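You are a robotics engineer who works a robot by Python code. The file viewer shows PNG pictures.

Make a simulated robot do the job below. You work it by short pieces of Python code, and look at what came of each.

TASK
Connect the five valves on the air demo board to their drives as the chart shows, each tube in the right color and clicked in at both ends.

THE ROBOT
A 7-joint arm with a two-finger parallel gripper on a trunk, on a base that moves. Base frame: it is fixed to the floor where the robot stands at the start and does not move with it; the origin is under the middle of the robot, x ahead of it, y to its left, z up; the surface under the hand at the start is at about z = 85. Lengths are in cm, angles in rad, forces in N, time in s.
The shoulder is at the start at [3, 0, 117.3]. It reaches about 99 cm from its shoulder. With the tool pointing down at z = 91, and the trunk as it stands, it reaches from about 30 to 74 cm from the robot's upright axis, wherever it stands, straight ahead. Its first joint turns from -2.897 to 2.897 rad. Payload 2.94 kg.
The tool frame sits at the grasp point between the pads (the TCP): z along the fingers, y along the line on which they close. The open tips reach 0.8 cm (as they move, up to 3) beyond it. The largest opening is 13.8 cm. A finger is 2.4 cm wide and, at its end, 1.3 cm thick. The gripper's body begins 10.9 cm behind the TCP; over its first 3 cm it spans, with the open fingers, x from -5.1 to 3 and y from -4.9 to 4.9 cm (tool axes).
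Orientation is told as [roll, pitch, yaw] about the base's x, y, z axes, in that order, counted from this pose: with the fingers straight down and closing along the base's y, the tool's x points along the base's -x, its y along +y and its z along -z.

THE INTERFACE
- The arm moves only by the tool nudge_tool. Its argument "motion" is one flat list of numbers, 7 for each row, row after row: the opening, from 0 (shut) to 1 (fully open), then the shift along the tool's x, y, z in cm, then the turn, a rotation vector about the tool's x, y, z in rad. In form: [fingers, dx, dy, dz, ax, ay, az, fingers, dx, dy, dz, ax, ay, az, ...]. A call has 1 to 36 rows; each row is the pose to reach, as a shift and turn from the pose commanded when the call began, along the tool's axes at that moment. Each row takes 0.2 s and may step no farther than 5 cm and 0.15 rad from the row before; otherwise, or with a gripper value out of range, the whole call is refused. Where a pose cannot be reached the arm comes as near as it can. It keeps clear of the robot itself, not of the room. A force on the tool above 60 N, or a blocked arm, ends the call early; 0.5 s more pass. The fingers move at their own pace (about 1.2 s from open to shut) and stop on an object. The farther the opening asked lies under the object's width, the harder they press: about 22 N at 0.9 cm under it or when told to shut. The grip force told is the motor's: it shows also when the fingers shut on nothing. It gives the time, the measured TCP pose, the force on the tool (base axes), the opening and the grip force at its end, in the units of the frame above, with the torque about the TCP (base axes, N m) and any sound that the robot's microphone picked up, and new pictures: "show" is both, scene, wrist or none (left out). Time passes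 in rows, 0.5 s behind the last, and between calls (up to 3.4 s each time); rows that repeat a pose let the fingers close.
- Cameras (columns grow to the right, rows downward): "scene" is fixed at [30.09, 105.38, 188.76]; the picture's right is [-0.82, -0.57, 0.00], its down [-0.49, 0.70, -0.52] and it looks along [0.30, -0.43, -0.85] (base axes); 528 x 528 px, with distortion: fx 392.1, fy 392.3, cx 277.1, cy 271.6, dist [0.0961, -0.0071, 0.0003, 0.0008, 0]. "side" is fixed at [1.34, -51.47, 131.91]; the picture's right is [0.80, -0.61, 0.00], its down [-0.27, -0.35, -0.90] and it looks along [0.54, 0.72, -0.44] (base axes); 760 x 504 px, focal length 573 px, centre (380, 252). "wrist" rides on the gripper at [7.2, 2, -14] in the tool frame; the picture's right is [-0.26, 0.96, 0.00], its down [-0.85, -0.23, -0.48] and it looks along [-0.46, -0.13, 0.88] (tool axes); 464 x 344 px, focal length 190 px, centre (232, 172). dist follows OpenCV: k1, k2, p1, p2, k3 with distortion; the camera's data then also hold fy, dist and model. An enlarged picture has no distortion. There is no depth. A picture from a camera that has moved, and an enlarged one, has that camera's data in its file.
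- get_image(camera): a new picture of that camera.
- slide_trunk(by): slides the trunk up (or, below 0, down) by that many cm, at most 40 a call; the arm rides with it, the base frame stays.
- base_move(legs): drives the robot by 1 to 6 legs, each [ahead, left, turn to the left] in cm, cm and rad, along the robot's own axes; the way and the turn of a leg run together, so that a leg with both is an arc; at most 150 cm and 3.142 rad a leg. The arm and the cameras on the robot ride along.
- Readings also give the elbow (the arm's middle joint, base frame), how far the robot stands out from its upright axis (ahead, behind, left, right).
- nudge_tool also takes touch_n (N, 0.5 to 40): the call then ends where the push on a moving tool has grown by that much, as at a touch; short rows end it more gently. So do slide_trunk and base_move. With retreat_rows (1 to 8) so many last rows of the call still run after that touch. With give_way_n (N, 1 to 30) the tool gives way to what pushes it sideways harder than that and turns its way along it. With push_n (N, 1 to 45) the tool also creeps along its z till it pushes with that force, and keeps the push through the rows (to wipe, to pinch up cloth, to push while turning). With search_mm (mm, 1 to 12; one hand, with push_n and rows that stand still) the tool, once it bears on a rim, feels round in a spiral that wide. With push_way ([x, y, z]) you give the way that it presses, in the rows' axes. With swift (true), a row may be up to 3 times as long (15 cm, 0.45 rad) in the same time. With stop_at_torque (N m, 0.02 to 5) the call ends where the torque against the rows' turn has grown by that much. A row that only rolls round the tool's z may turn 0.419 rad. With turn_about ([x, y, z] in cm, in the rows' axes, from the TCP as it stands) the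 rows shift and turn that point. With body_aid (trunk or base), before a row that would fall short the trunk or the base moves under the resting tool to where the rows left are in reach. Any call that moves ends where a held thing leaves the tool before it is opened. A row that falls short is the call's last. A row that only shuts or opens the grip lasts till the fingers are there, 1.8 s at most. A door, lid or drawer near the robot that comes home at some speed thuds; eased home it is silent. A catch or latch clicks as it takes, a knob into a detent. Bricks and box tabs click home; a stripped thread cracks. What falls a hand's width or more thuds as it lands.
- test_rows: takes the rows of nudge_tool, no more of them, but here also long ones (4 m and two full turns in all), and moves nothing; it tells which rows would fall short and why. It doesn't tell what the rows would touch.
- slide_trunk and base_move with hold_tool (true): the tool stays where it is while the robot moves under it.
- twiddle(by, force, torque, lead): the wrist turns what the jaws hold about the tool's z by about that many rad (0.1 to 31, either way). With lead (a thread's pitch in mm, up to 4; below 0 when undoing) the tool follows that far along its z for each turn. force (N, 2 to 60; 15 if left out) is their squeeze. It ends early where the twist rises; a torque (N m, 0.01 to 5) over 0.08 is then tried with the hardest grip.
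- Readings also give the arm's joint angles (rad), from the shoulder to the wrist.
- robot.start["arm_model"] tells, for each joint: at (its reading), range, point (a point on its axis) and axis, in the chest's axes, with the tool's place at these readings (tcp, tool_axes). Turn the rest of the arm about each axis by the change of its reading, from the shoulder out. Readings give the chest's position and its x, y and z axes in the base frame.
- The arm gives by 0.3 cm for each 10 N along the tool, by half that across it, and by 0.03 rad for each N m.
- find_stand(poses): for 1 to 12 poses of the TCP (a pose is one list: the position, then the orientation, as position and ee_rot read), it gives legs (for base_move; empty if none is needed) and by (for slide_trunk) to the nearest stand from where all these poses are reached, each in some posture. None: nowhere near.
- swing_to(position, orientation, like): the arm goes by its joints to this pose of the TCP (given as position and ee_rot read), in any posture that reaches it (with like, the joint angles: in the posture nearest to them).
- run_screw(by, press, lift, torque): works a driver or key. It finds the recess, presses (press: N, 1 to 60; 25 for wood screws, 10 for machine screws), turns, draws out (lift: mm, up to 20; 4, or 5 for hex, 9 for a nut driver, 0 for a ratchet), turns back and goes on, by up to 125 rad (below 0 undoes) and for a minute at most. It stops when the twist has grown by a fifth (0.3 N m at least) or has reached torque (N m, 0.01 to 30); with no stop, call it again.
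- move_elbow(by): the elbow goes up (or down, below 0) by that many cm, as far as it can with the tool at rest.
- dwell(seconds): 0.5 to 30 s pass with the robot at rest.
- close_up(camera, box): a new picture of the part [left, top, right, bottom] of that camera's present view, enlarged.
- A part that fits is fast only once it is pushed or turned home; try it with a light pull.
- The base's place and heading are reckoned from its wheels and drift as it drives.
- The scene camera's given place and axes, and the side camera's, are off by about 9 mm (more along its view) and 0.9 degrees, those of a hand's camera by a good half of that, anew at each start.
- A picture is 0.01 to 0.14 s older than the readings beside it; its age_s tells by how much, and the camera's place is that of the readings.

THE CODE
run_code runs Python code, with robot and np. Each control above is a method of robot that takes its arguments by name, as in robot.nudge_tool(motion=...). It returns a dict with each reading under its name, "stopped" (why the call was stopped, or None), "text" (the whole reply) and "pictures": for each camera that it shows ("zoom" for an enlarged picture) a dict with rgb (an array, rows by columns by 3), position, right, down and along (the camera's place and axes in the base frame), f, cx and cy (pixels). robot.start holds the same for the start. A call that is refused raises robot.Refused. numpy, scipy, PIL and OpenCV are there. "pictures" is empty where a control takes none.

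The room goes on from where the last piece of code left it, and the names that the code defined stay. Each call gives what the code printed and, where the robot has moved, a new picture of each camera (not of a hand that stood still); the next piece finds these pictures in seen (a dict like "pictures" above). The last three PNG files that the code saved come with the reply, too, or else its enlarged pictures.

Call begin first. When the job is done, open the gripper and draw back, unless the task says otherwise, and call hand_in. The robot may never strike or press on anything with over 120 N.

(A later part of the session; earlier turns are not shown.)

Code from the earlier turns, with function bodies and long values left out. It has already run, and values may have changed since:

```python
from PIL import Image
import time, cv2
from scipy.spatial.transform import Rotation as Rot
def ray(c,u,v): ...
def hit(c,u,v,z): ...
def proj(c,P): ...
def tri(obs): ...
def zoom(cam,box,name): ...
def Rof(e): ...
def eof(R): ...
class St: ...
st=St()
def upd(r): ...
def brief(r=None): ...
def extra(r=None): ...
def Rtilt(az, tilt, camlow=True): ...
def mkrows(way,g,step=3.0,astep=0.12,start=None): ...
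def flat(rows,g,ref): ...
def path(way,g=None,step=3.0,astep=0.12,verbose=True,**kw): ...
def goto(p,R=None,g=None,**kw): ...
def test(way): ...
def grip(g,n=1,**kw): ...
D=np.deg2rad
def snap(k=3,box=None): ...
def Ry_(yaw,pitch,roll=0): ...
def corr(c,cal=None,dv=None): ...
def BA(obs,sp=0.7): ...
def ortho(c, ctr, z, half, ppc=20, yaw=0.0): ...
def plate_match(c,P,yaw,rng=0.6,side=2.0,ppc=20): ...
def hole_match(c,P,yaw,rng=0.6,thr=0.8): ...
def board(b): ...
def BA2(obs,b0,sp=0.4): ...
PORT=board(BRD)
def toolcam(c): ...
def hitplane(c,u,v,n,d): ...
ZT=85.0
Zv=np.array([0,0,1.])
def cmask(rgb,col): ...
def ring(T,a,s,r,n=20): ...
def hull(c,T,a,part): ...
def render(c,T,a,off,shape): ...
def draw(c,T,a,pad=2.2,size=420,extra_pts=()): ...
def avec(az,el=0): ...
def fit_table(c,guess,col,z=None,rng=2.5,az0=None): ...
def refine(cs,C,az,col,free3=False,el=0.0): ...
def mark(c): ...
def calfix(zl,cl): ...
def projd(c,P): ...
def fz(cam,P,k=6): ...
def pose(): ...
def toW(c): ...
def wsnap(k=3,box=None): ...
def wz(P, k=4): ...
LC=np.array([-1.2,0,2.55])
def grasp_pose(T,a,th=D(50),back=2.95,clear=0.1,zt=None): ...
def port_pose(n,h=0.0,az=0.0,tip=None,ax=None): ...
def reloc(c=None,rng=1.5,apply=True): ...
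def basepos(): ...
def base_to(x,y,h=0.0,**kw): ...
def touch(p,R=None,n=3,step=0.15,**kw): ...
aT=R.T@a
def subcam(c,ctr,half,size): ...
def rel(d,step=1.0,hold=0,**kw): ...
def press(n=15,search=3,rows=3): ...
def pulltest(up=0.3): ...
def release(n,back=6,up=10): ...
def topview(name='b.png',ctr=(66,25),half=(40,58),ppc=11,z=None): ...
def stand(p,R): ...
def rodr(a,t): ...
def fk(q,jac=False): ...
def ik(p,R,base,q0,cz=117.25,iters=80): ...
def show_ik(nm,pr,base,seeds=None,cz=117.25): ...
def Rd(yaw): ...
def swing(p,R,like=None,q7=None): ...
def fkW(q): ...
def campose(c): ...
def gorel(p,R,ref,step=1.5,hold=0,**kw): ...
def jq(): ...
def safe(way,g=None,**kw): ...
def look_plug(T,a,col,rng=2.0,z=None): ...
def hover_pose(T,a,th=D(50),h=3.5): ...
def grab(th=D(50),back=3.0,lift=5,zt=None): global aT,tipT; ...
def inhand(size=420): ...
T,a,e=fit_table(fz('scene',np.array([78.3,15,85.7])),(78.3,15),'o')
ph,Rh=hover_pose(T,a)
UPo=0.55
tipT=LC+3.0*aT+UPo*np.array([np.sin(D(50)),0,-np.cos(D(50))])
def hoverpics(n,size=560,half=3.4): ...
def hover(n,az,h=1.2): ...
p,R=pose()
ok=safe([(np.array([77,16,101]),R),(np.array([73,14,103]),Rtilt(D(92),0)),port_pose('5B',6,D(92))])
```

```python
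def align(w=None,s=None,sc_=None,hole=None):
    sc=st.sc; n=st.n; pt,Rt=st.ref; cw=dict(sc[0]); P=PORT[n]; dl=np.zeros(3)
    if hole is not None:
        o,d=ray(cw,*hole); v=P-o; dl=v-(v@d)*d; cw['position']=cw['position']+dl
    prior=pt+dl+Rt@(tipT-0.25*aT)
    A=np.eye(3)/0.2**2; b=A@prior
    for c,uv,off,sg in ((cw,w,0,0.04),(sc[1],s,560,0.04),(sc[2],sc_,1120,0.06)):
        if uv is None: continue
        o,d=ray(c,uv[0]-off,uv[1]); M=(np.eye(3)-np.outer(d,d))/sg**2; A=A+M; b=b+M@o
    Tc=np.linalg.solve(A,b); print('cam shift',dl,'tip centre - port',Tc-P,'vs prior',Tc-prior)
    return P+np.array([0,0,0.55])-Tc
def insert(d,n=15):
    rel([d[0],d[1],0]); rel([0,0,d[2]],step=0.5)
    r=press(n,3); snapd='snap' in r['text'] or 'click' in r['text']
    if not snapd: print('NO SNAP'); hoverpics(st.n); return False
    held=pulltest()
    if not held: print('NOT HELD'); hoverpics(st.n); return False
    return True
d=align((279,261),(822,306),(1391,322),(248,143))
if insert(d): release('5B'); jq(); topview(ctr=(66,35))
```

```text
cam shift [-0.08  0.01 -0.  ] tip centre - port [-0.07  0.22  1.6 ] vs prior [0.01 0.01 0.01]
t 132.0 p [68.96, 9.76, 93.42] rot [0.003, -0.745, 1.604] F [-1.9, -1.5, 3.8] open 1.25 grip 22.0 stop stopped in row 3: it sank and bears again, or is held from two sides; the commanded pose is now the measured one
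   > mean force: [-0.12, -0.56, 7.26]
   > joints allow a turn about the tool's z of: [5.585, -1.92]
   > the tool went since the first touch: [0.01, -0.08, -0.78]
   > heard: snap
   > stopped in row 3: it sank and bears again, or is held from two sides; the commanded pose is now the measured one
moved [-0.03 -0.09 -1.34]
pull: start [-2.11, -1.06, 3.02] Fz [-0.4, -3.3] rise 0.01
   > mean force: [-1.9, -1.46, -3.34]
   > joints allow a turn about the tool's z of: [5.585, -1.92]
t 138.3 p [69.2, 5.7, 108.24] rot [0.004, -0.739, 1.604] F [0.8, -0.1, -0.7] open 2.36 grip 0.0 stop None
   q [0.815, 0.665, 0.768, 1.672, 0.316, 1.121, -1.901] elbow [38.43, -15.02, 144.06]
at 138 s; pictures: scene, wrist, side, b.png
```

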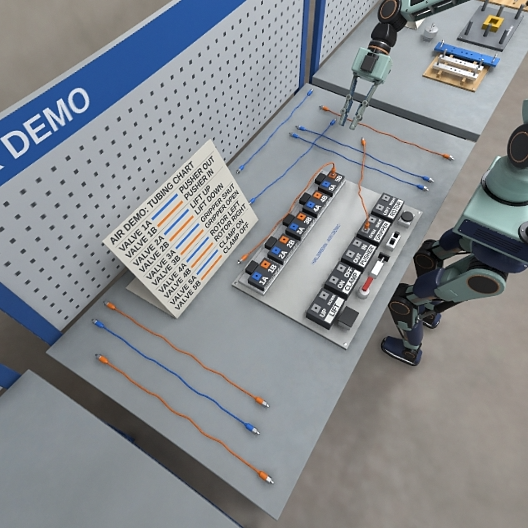

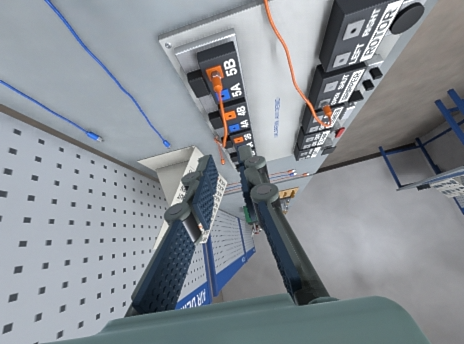

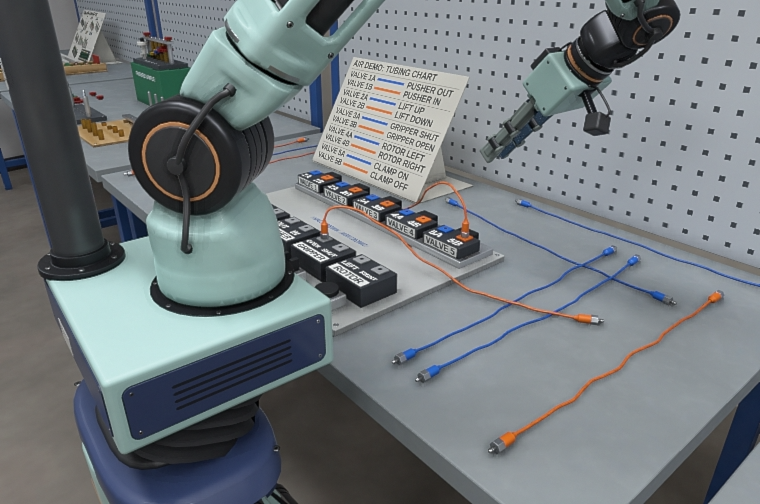

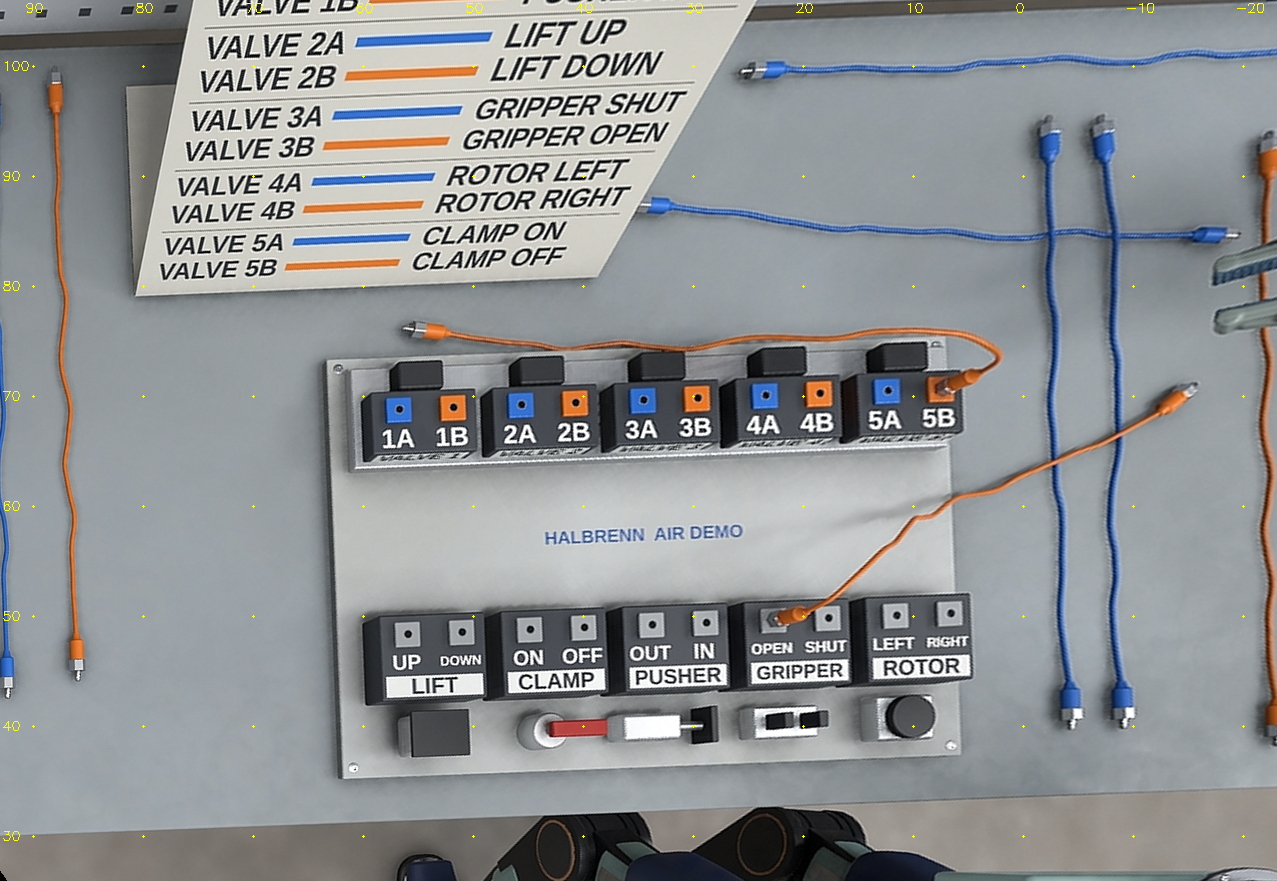

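```python
T,a,e=fit_table(fz('scene',np.array([76,54,85.7])),(76,54),'o'); print(T,a,e)
TH=D(46)
ph,Rh=hover_pose(T,a,TH)
show_ik('pick',(ph,Rh),basepos())
way=[(np.array([68,10,116]),Rd(90)),(np.array([68,25,116]),Rd(0)),(np.array([70,40,112]),Rd(-92)),(ph+12*Zv,Rh),(ph,Rh)]
ok=safe(way,g=0.15); jq()
if ok: look_plug(T,a,'o')
```

```text
[76.21 56.52 85.66] [0.14 0.99 0.  ] 0.01782768243694981
pick (np.float64(17.12332484859911), np.float64(0.6153939170285414), np.float64(-0.0027495985363209497)) err 0.0 margin 0.97 [-0.41  1.09  0.23  1.24  0.97  0.53  1.39] elbow [ 50.57  14.5  130.95]
TEST: would fall short: row 11, 12, 13, 14, 15 (row 11: joint 6, 7 at its end (1 is at the shoulder); short by 0.5 cm and 0.733 rad; another posture of the arm reaches the last pose; with body_aid the robot looks for a place from which the rows are in reach)
   q [0.815, 0.665, 0.768, 1.672, 0.316, 1.121, -1.901] elbow [38.43, -15.02, 144.06]
at 138 s; pictures: scene, wrist, side, 303_zoom.png
```

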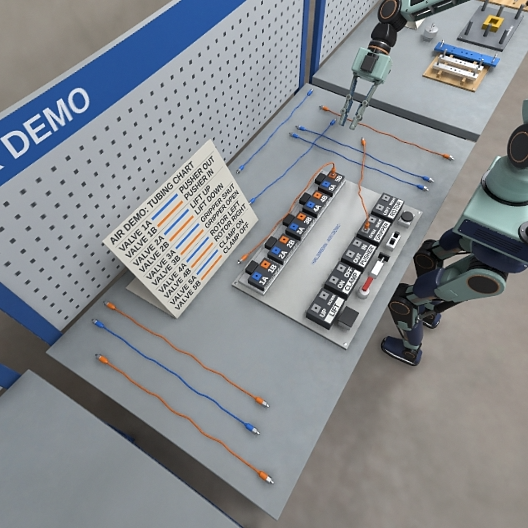

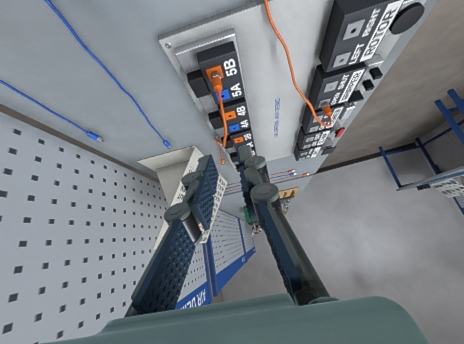

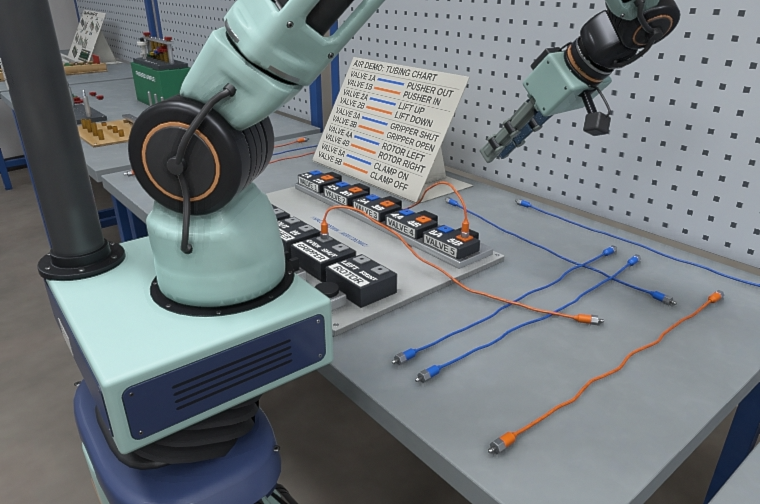

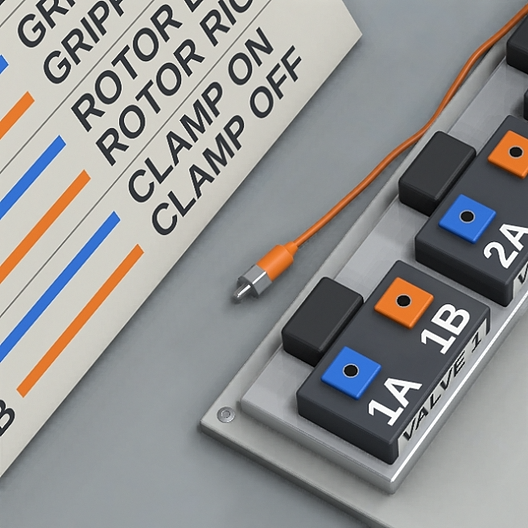

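```python
def flat(rows,g,ref):
    p0,Ra=ref; m=[]; prev=np.zeros(3)
    for p,R in rows:
        v=Rot.from_matrix(Ra.T@R).as_rotvec(); n=np.linalg.norm(v)
        if n>1e-6:
            alt=v/n*(n-2*np.pi)
            if np.linalg.norm(alt-prev)<np.linalg.norm(v-prev): v=alt
        prev=v; m+=[float(g)]+list(map(float,Ra.T@(p-p0)))+list(map(float,v))
    return m
def safe(way,g=None,**kw):
    # test and run one waypoint after the other
    for w_ in way:
        t=test([w_])
        if not t.startswith('every row'): print('TEST at',w_[0],':',t); brief(); return False
        if not path([w_],g,verbose=False,**kw): return False
    brief(); return True
ok=safe(way,g=0.15); jq()
if ok: look_plug(T,a,'o')
```

```text
t 150.2 p [75.34, 51.64, 91.16] rot [-0.003, 0.802, -1.707] F [-0.3, 0.6, 0.4] open 2.09 grip 0.1 stop None
   q [-0.236, 1.148, 0.541, 1.246, 0.49, 0.421, 1.66] elbow [52.76, 10.56, 129.41]
plug [75.42 56.43 85.66] az 95.9 fit 0.1843
at 150 s; pictures: scene, wrist, side, a.png
```

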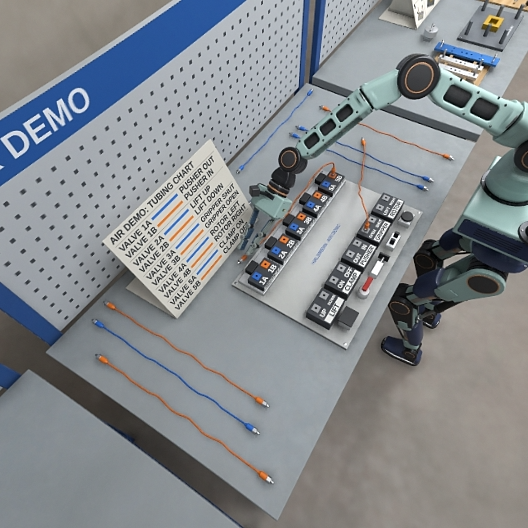

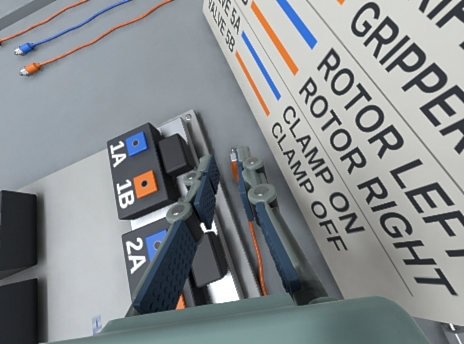

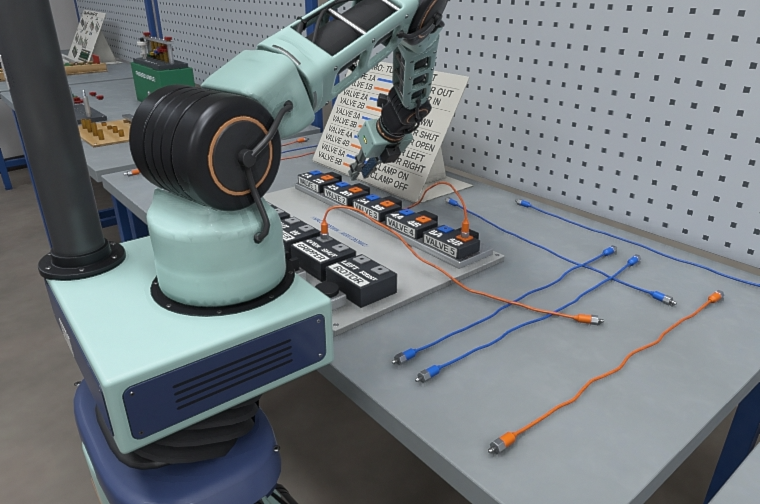

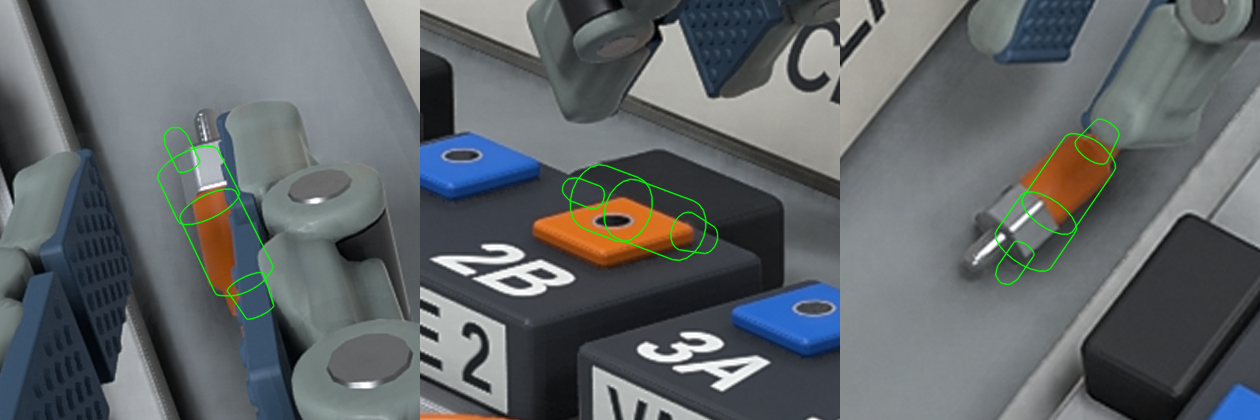

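```python
def hover_pose(T,a,th=D(50),h=3.5):
    pg,Rg=grasp_pose(T,a,th); return pg+h*Zv-1.2*a+0.5*Rg[:,1],Rg
rel(0.6*pose()[1][:,1]); look_plug(T,a,'o')
Image.fromarray(ortho(wsnap(3,[130,60,340,300]),(75,50),86.0,(6,10),40)).save('b.png')
```

```text
plug [76.22 56.5  85.66] az 83.1 fit 0.0234
at 151 s; pictures: scene, wrist, side, a.png, b.png
```

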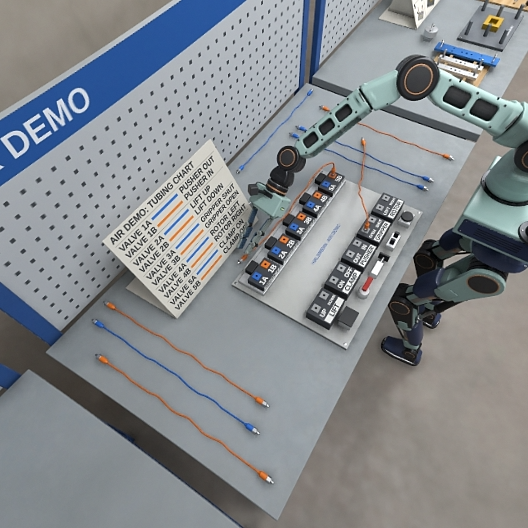

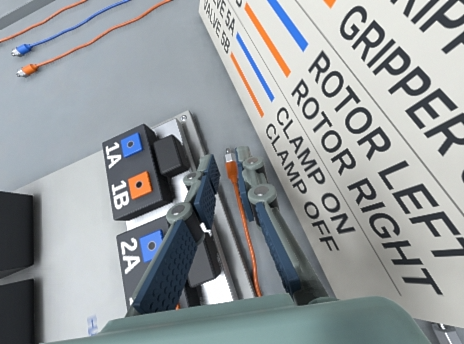

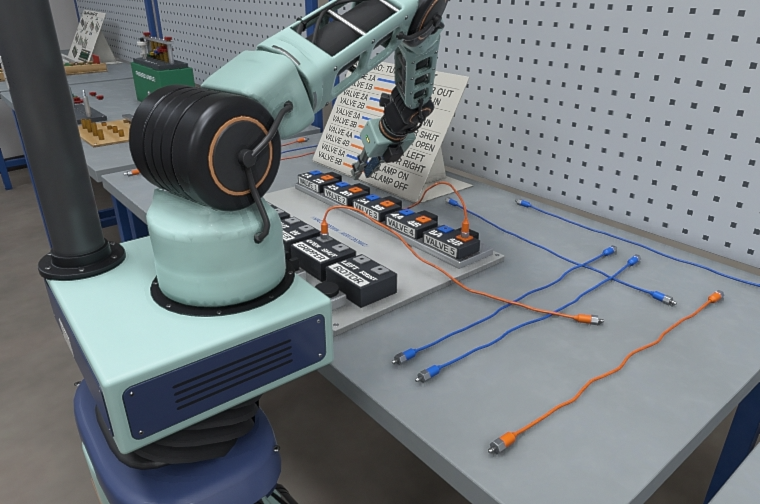

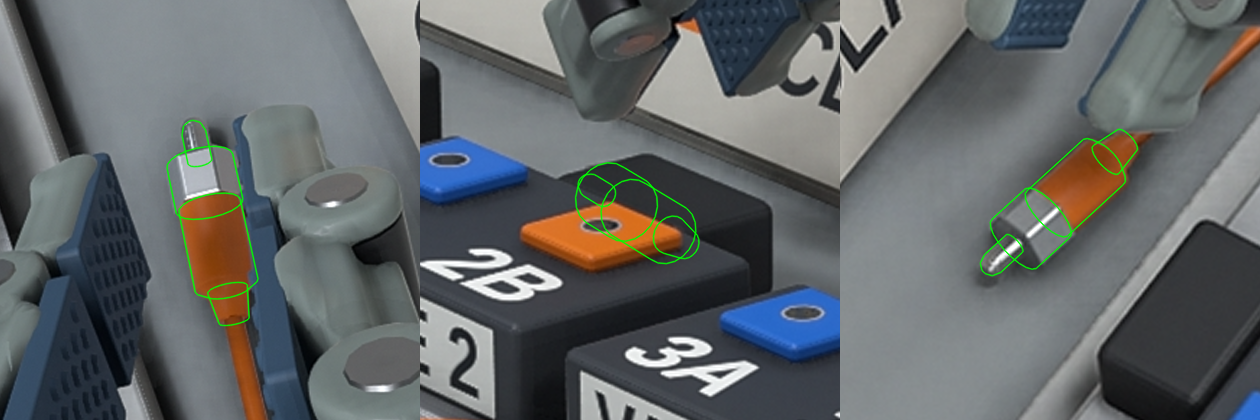

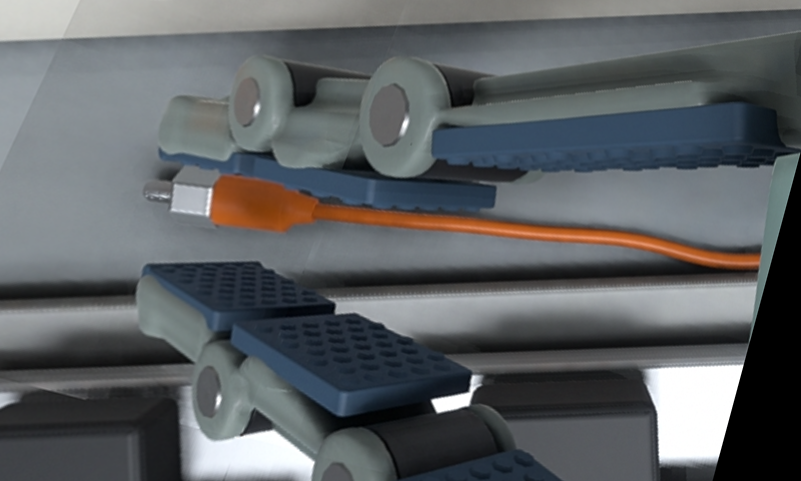

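```python
def grab(th=D(50),back=3.0,lift=5,zt=None,side=0.0):
    global tipT,aT
    T,a=st.T,st.a; pg,Rg=grasp_pose(T,a,th,back,0.25,zt)
    gorel(pg+1.3*Zv+side*Rg[:,1],Rg,campose(st.c))
    c=wz(T-2*a); T2,a2,e=refine([c],T-2.8*a,np.arctan2(a[1],a[0]),st.col); ref=campose(c)
    if e<0.03: T,a=T2,a2
    pg,Rg=grasp_pose(T,a,th,back,0.25,zt); d=pg+side*Rg[:,1]-ref[0]; print('second look',T,'fit %.4f'%e,'to go',d)
    if np.hypot(d[0],d[1])>0.08: rel([d[0],d[1],0])
    r=rel([0,0,d[2]-0.7],step=0.15,touch_n=3); cz=(pose()[0]+pose()[1]@LC)[2]; print('touch' if r['stopped'] else 'NO TOUCH','corner z %.2f'%cz)
    up=np.array([np.sin(th),0,-np.cos(th)]); aT=np.array([np.cos(th),0,np.sin(th)])
    tipT=LC+back*aT+UPo*up
    if cz>(ZT if zt is None else zt)+0.55: print('TOO HIGH'); inhand(); return False
    grip(0.0,3); print('opening',st.r['opening'],'F',st.r.get('mean force'))
    if not 1.1<st.r['opening']<1.6: print('BAD GRIP'); inhand(); return False
    if lift: rel([0,0,lift],step=1.0); brief()
    inhand(); return st.r['opening']>1.1
ok=grab(TH,side=0.4)
```

```text
second look [76.21 56.46 85.66] fit 0.0031 to go [-0.05 -0.14 -1.27]
touch corner z 85.36
opening 1.28 F [0.36, -0.23, 1.13]
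t 157.9 p [76.26, 52.61, 92.78] rot [-0.013, 0.806, -1.705] F [0.2, 0.1, -0.1] open 1.28 grip 21.9 stop None
at 158 s; pictures: scene, wrist, side, a.png
```

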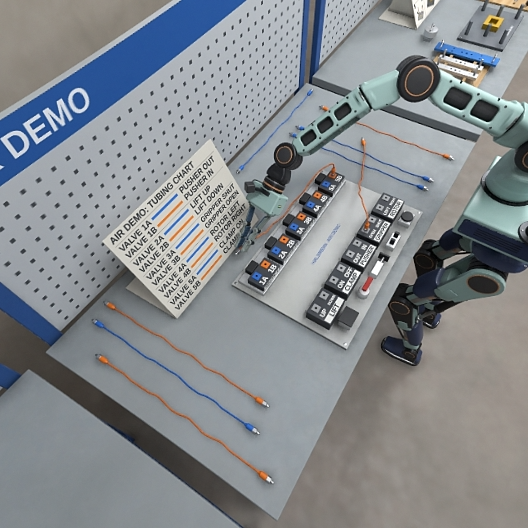

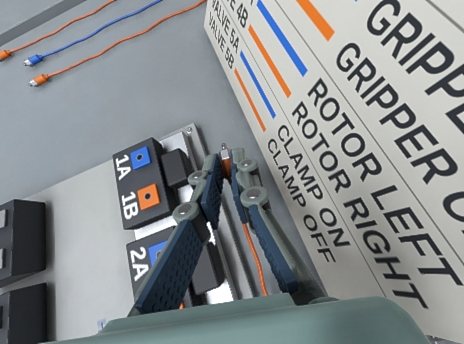

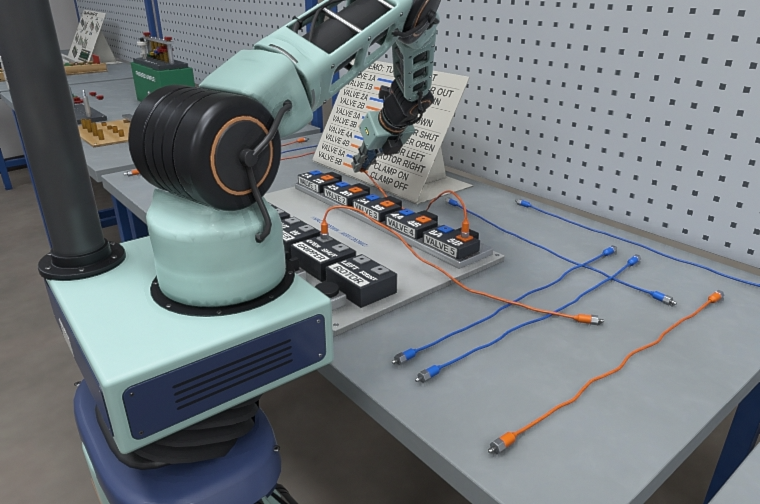

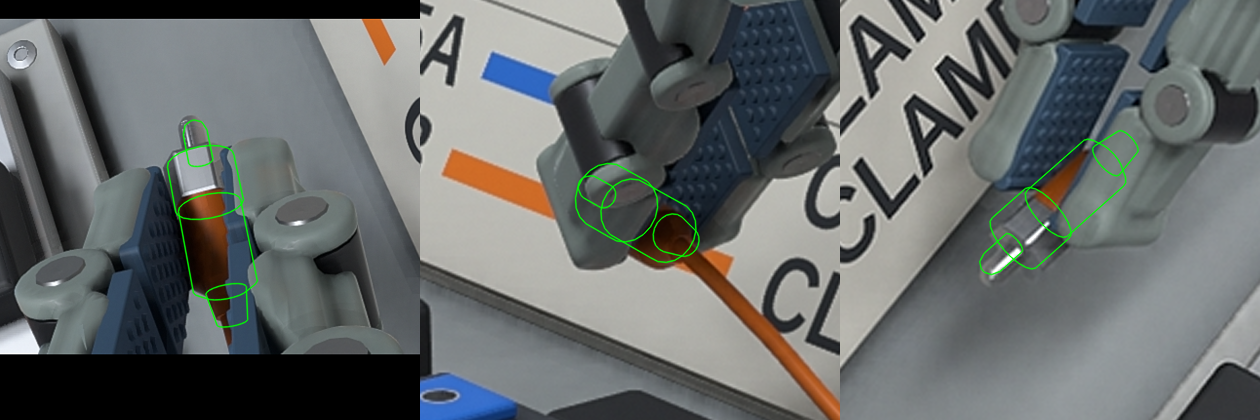

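```python
def tp(P,R): return np.array(P,float)-R@tipT,R
def Rins(az): return port_pose('1A',0,D(az))[1]
R=pose()[1]
way=[tp([74,53,99],R),tp([66,49,101],Rd(-97)),tp([58,46,100],Rins(-80)),tp([52,44,99],Rins(-40)),port_pose('OFF',6,0)]
ok=safe(way)
if ok: hover('OFF',0)
```

```text
TEST at [ 57.64  48.05 104.  ] : would fall short: row 2, 3 (row 2: the arm is stretched; short by 1.4 cm and 0.14 rad; no clear posture reaches the last pose from here; it does with the base 7.1 cm ahead and 7.1 to the left; it does with the tool turned by [0.524, 0.087, 0.0] rad about the base axes; with body_aid the robot looks for a place from which the rows are in reach)
t 161.1 p [66.37, 47.84, 105.34] rot [-0.004, -0.002, -1.694] F [0.2, 0.4, -0.2] open 1.28 grip 21.6 stop None
at 162 s; pictures: scene, wrist, side
```

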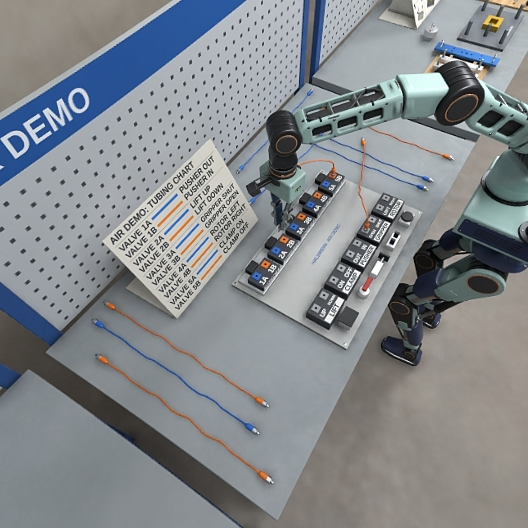

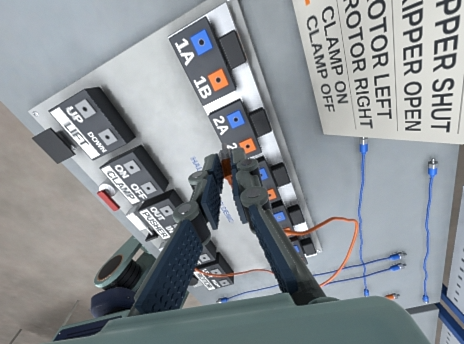

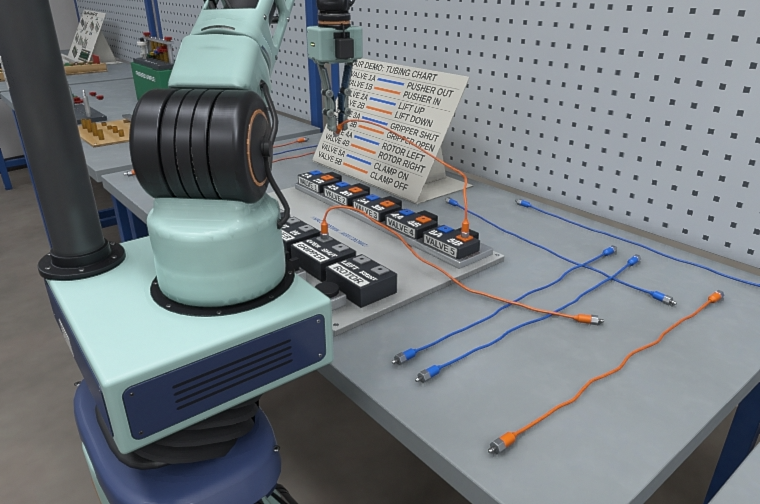

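```python
way=[tp([58,45,100],Rtilt(D(-50),D(20))),tp([52,44,99],Rins(-15)),port_pose('OFF',6,0)]
ok=safe(way)
if ok: hover('OFF',0)
```

```text
t 167.1 p [46.34, 43.03, 100.39] rot [-0.003, -0.766, 0.0] F [-0.6, 0.4, -0.6] open 1.28 grip 22.0 stop None
t 168.5 p [46.1, 42.94, 95.22] rot [-0.002, -0.767, 0.001] F [0.2, -0.6, -0.4] open 1.28 grip 22.1 stop None
   q [-1.52, 0.628, -0.134, 2.051, -1.192, 0.74, 2.44] elbow [22.19, 24.98, 144.43]
marks tip [array([263., 226.]), array([845., 341.]), array([1396.,  310.])] cone [array([326., 546.]), array([818.,  14.]), array([1447.,  122.])] hole [252. 135.] tip off [-0.03 -0.07  1.01]
at 169 s; pictures: scene, wrist, side, a.png
```

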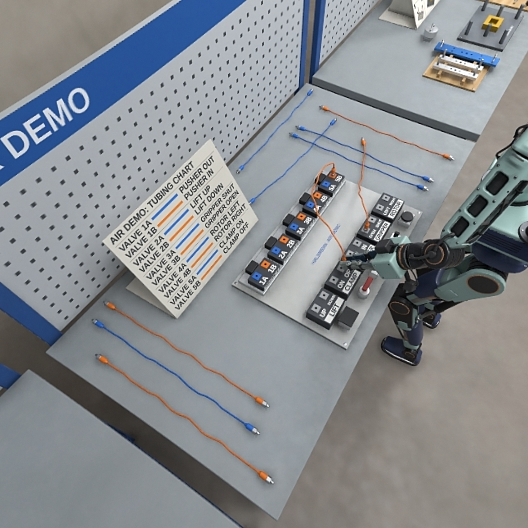

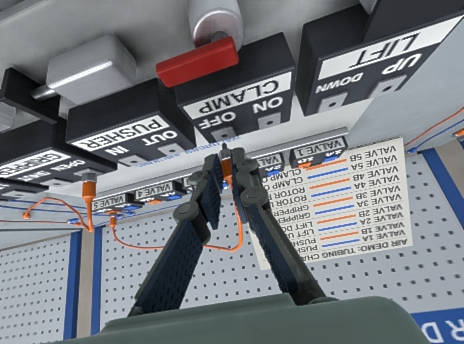

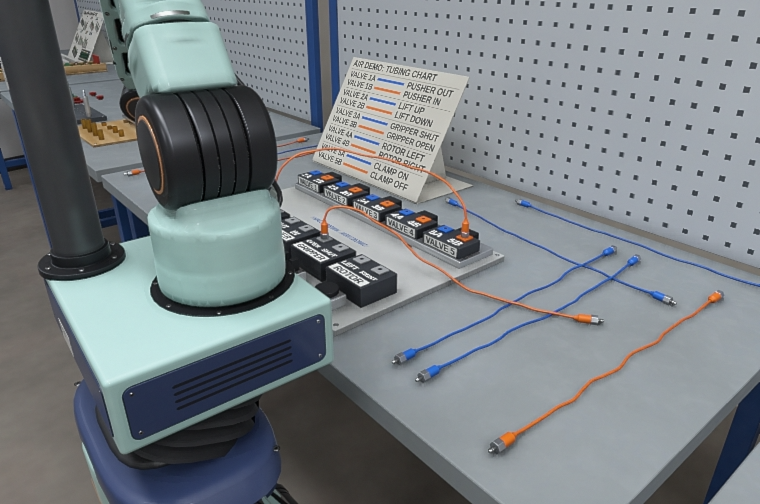

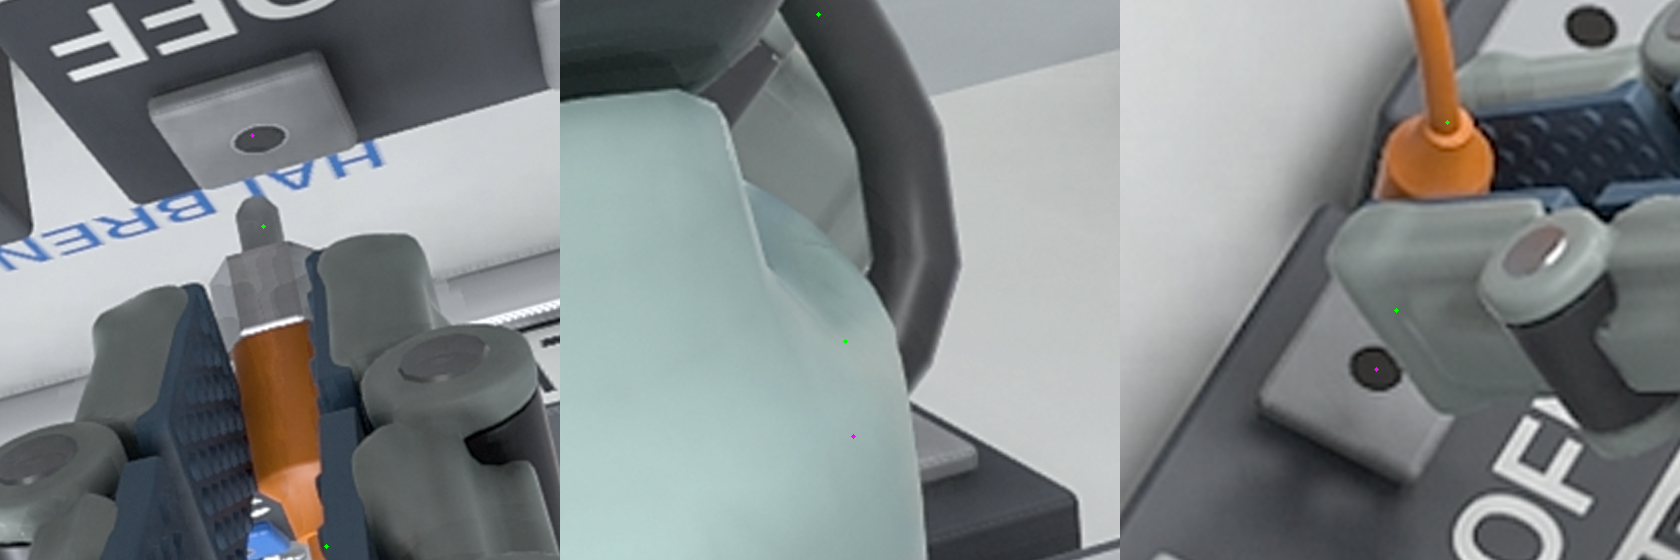

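```python
d=align((257,216),None,None,(259,139))
if insert(d): release('OFF'); jq()
```

```text
cam shift [-0.04 -0.08 -0.05] tip centre - port [-0.13 -0.19  1.09] vs prior [-0.06 -0.04 -0.11]
t 174.5 p [46.15, 43.18, 93.34] rot [-0.01, -0.835, -0.006] F [-1.8, -0.7, 2.7] open 1.28 grip 22.0 stop stopped in row 3: it sank and bears again, or is held from two sides; the commanded pose is now the measured one
   > mean force: [-1.05, -0.44, 7.52]
   > joints allow a turn about the tool's z of: [0.524, -5.585]
   > the tool went since the first touch: [-0.14, 0.01, -0.82]
   > heard: snap
   > stopped in row 3: it sank and bears again, or is held from two sides; the commanded pose is now the measured one
moved [-0.05 -0.04 -1.39]
pull: start [-2.14, -1.5, 2.49] Fz [0.1, -2.2, -5.4] rise 0.03
   > mean force: [-2.11, -1.83, -5.44]
   > joints allow a turn about the tool's z of: [0.524, -5.585]
t 182.3 p [41.64, 43.6, 107.9] rot [-0.01, -0.83, -0.005] F [1.2, -0.1, 0.2] open 2.38 grip 0.0 stop None
   q [-1.489, 0.38, 0.059, 2.007, -1.037, 1.065, 2.234] elbow [21.38, 17.31, 149.42]
at 182 s; pictures: scene, wrist, side
```

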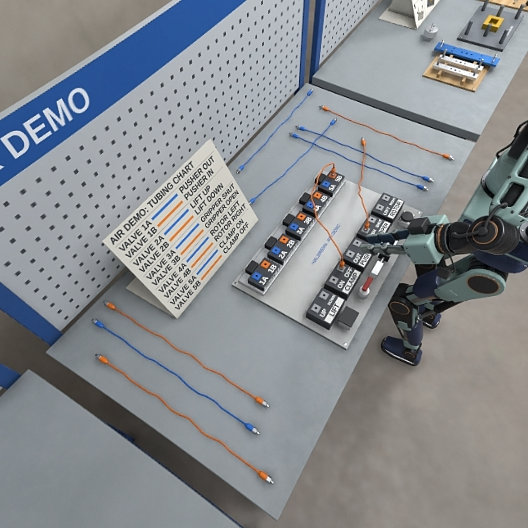

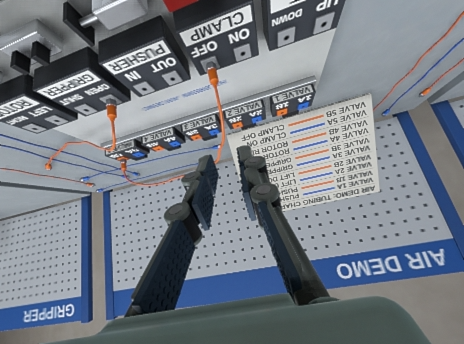

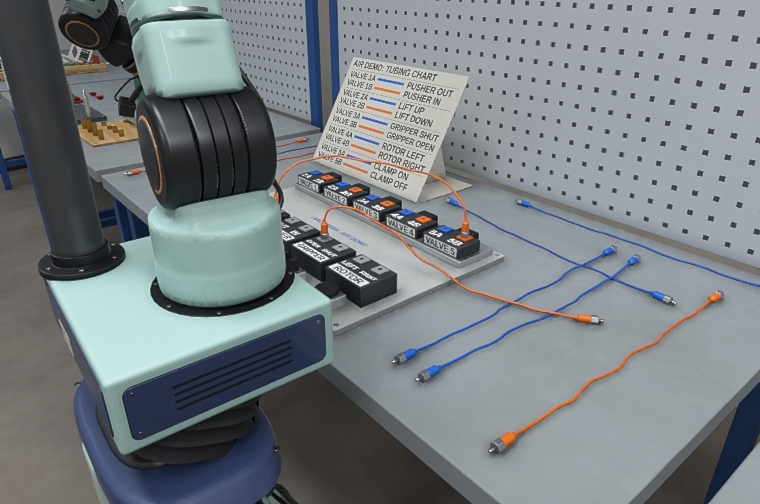

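```python
T,a,e=fit_table(fz('side',np.array([87.4,33.5,85.7])),(87.4,33.5),'b'); print(T,a,e)
TH=D(50)
ph,Rh=hover_pose(T,a,TH)
show_ik('pick',(ph,Rh),basepos())
way=[(np.array([45,40,117]),pose()[1]),(np.array([62,25,117]),Rd(0)),(np.array([76,24,114]),Rd(-92)),(np.array([85,27,106]),Rh),(ph,Rh)]
ok=safe(way,g=0.18); jq()
if ok: look_plug(T,a,'b')
```

```text
[87.74 36.23 85.66] [0.15 0.99 0.  ] 0.014199928885704038
pick (np.float64(17.12332484859911), np.float64(0.6153939170285414), np.float64(-0.0027495985363209497)) err 0.0 margin 0.84 [-0.05  1.22  0.21  1.    0.88  0.89  1.26] elbow [ 55.     3.05 126.51]
t 194.5 p [87.62, 30.72, 91.19] rot [0.0, 0.868, -1.716] F [-0.2, 0.0, 0.6] open 2.46 grip 0.1 stop None
   q [0.161, 1.318, 0.688, 0.993, 0.281, 0.778, 1.517] elbow [55.59, -2.72, 123.69]
plug [87.45 36.15 85.66] az 86.1 fit 0.0101
at 194 s; pictures: scene, wrist, side, a.png
```

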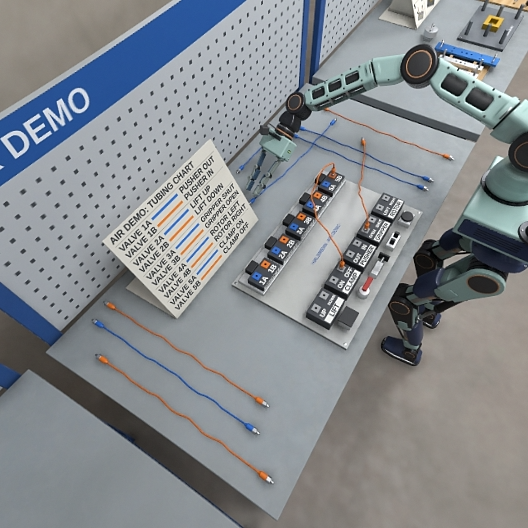

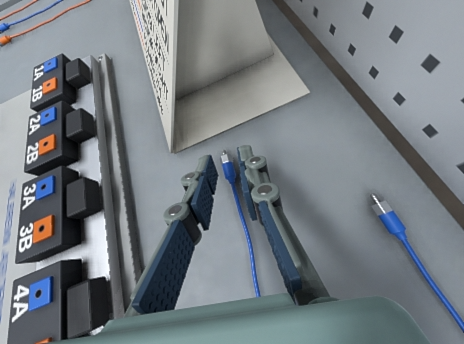

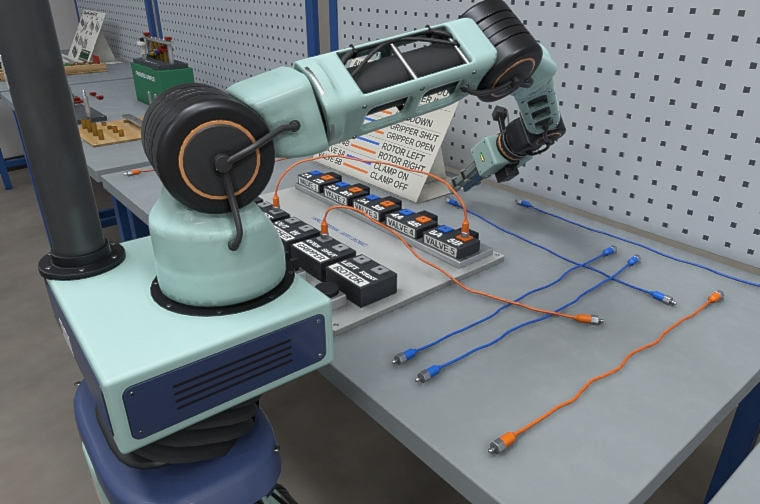

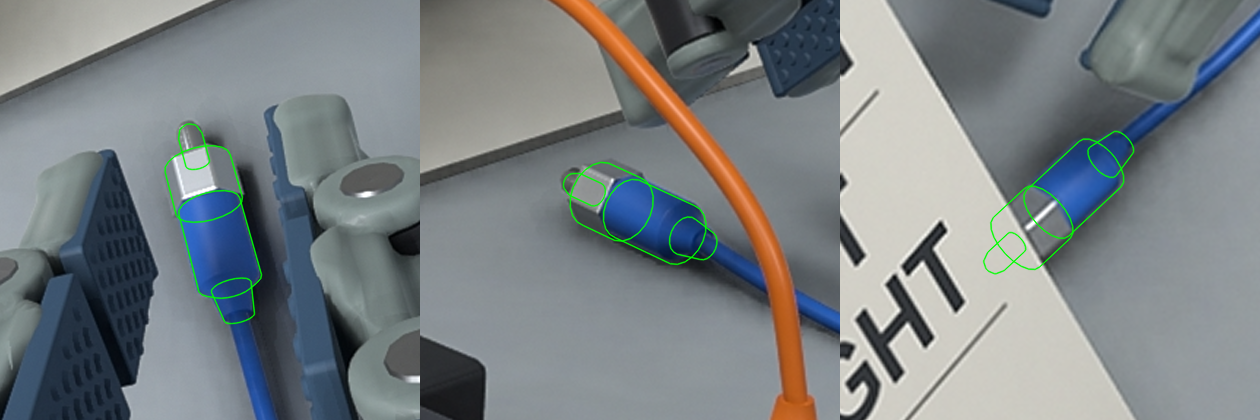

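```python
ok=grab(TH)
if ok:
    R=pose()[1]
    way=[tp([77,38,95],R),tp([72,50,97],R),tp([64,51,99],Rtilt(D(70),D(20),False)),tp([58,50,100],Rtilt(D(-50),D(10))),tp([52,48.5,99],Rins(-15)),port_pose('ON',6,0)]
    ok=safe(way,step=2.5)
    if ok: hover('ON',0)
```

```text
second look [87.51 36.11 85.66] fit 0.0101 to go [-0.04 -0.08 -1.41]
touch corner z 85.16
opening 1.3 F [0.03, 0.36, 0.23]
t 201.1 p [87.21, 32.09, 92.83] rot [-0.008, 0.873, -1.648] F [-0.1, -0.1, -0.3] open 1.3 grip 21.6 stop None
t 211.8 p [46.21, 47.76, 100.41] rot [-0.004, -0.695, 0.003] F [0.5, 0.2, -0.4] open 1.3 grip 21.7 stop None
t 213.2 p [46.24, 47.79, 95.79] rot [0.004, -0.7, -0.002] F [-0.3, -0.5, -0.5] open 1.3 grip 21.9 stop None
   q [-1.414, 0.667, -0.028, 1.873, -1.066, 0.789, 2.248] elbow [24.05, 25.37, 143.31]
marks tip [array([287., 253.]), array([853., 309.]), array([1377.,  298.])] cone [array([345., 566.]), array([822., -20.]), array([1424.,  118.])] hole [254. 141.] tip off [0.19 0.12 1.31]
at 214 s; pictures: scene, wrist, side, a.png
```

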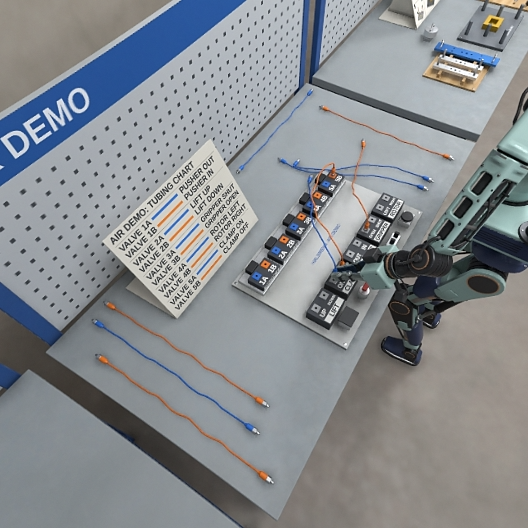

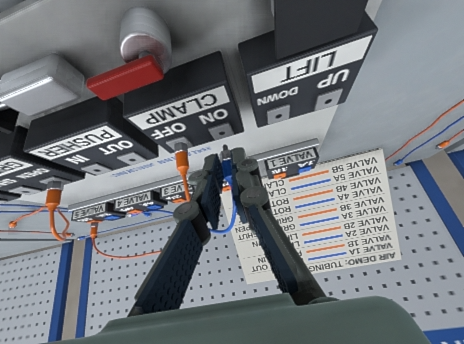

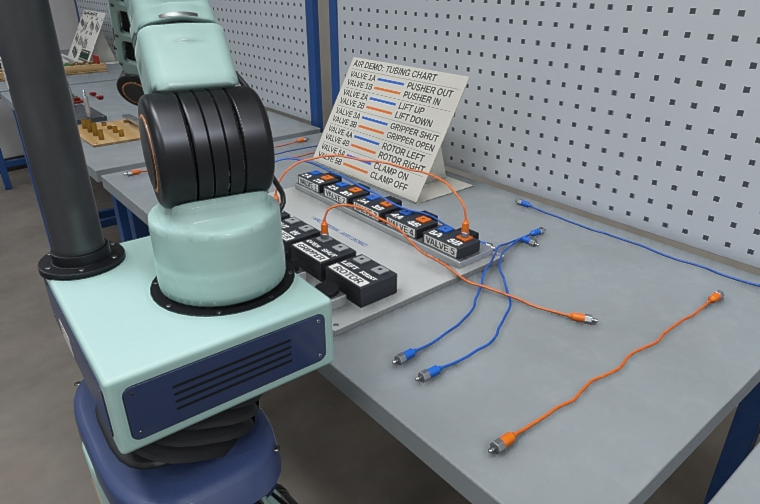

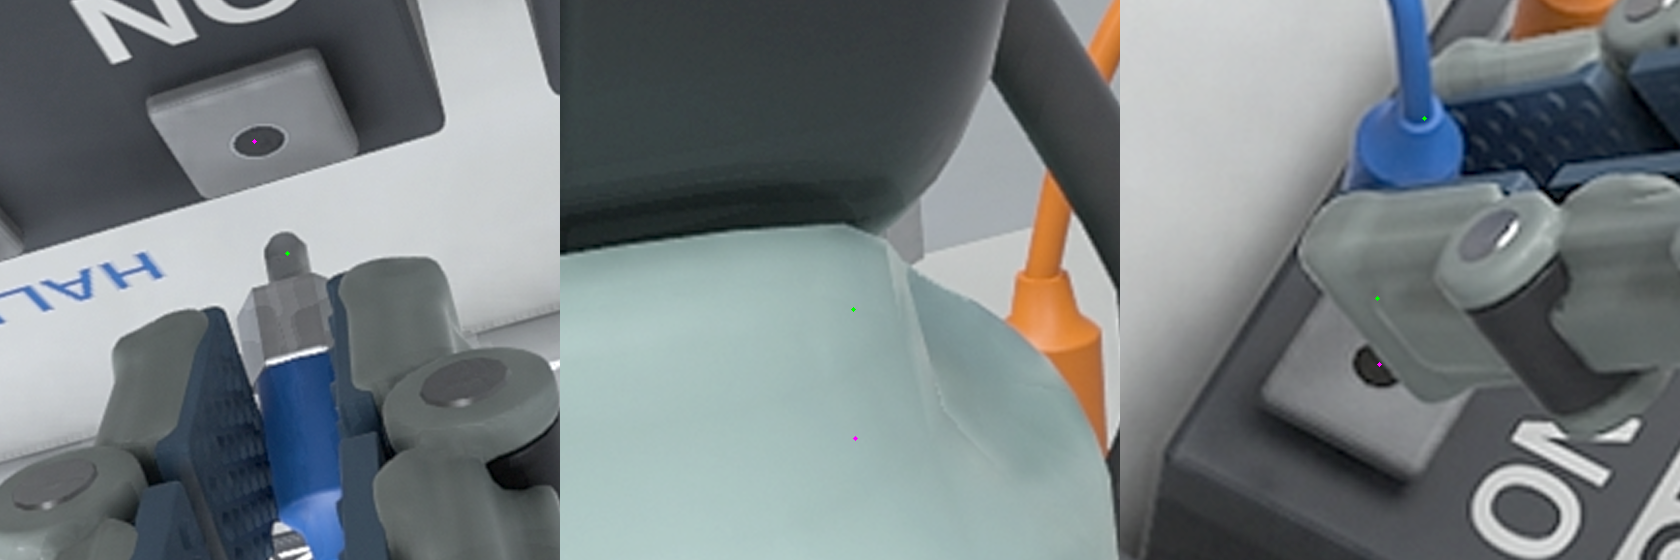

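```python
d=align((286,252),None,None,(259,141))
if insert(d):
    release('ON'); jq()
    Image.fromarray(fz('side',np.array([78,10,86.]),5)['rgb']).save('a.png'); topview(ctr=(66,15),half=(38,45),ppc=14)
```

```text
cam shift [-0.01 -0.06 -0.01] tip centre - port [0.17 0.05 1.54] vs prior [-0.01 -0.01 -0.01]
t 219.2 p [45.94, 47.83, 93.49] rot [0.006, -0.756, -0.006] F [-1.6, -1.5, 1.3] open 1.3 grip 21.8 stop stopped in row 3: it sank and bears again, or is held from two sides; the commanded pose is now the measured one
   > mean force: [-0.97, -0.41, 6.84]
   > joints allow a turn about the tool's z of: [0.873, -5.411]
   > the tool went since the first touch: [-0.09, -0.01, -0.8]
   > heard: snap
   > stopped in row 3: it sank and bears again, or is held from two sides; the commanded pose is now the measured one
moved [-0.06 -0.06 -1.22]
pull: start [-1.55, -1.5, 1.93] Fz [0.0, -2.7, -5.5] rise 0.03
   > mean force: [-2.27, -1.35, -5.47]
   > joints allow a turn about the tool's z of: [0.873, -5.411]
t 226.8 p [41.82, 47.9, 108.24] rot [0.008, -0.753, -0.012] F [-0.7, 0.0, 0.2] open 2.38 grip 0.1 stop None
   q [-1.491, 0.438, 0.023, 1.85, -0.929, 1.04, 2.089] elbow [21.76, 19.19, 148.81]
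at 227 s; pictures: scene, wrist, side, a.png, b.png
```

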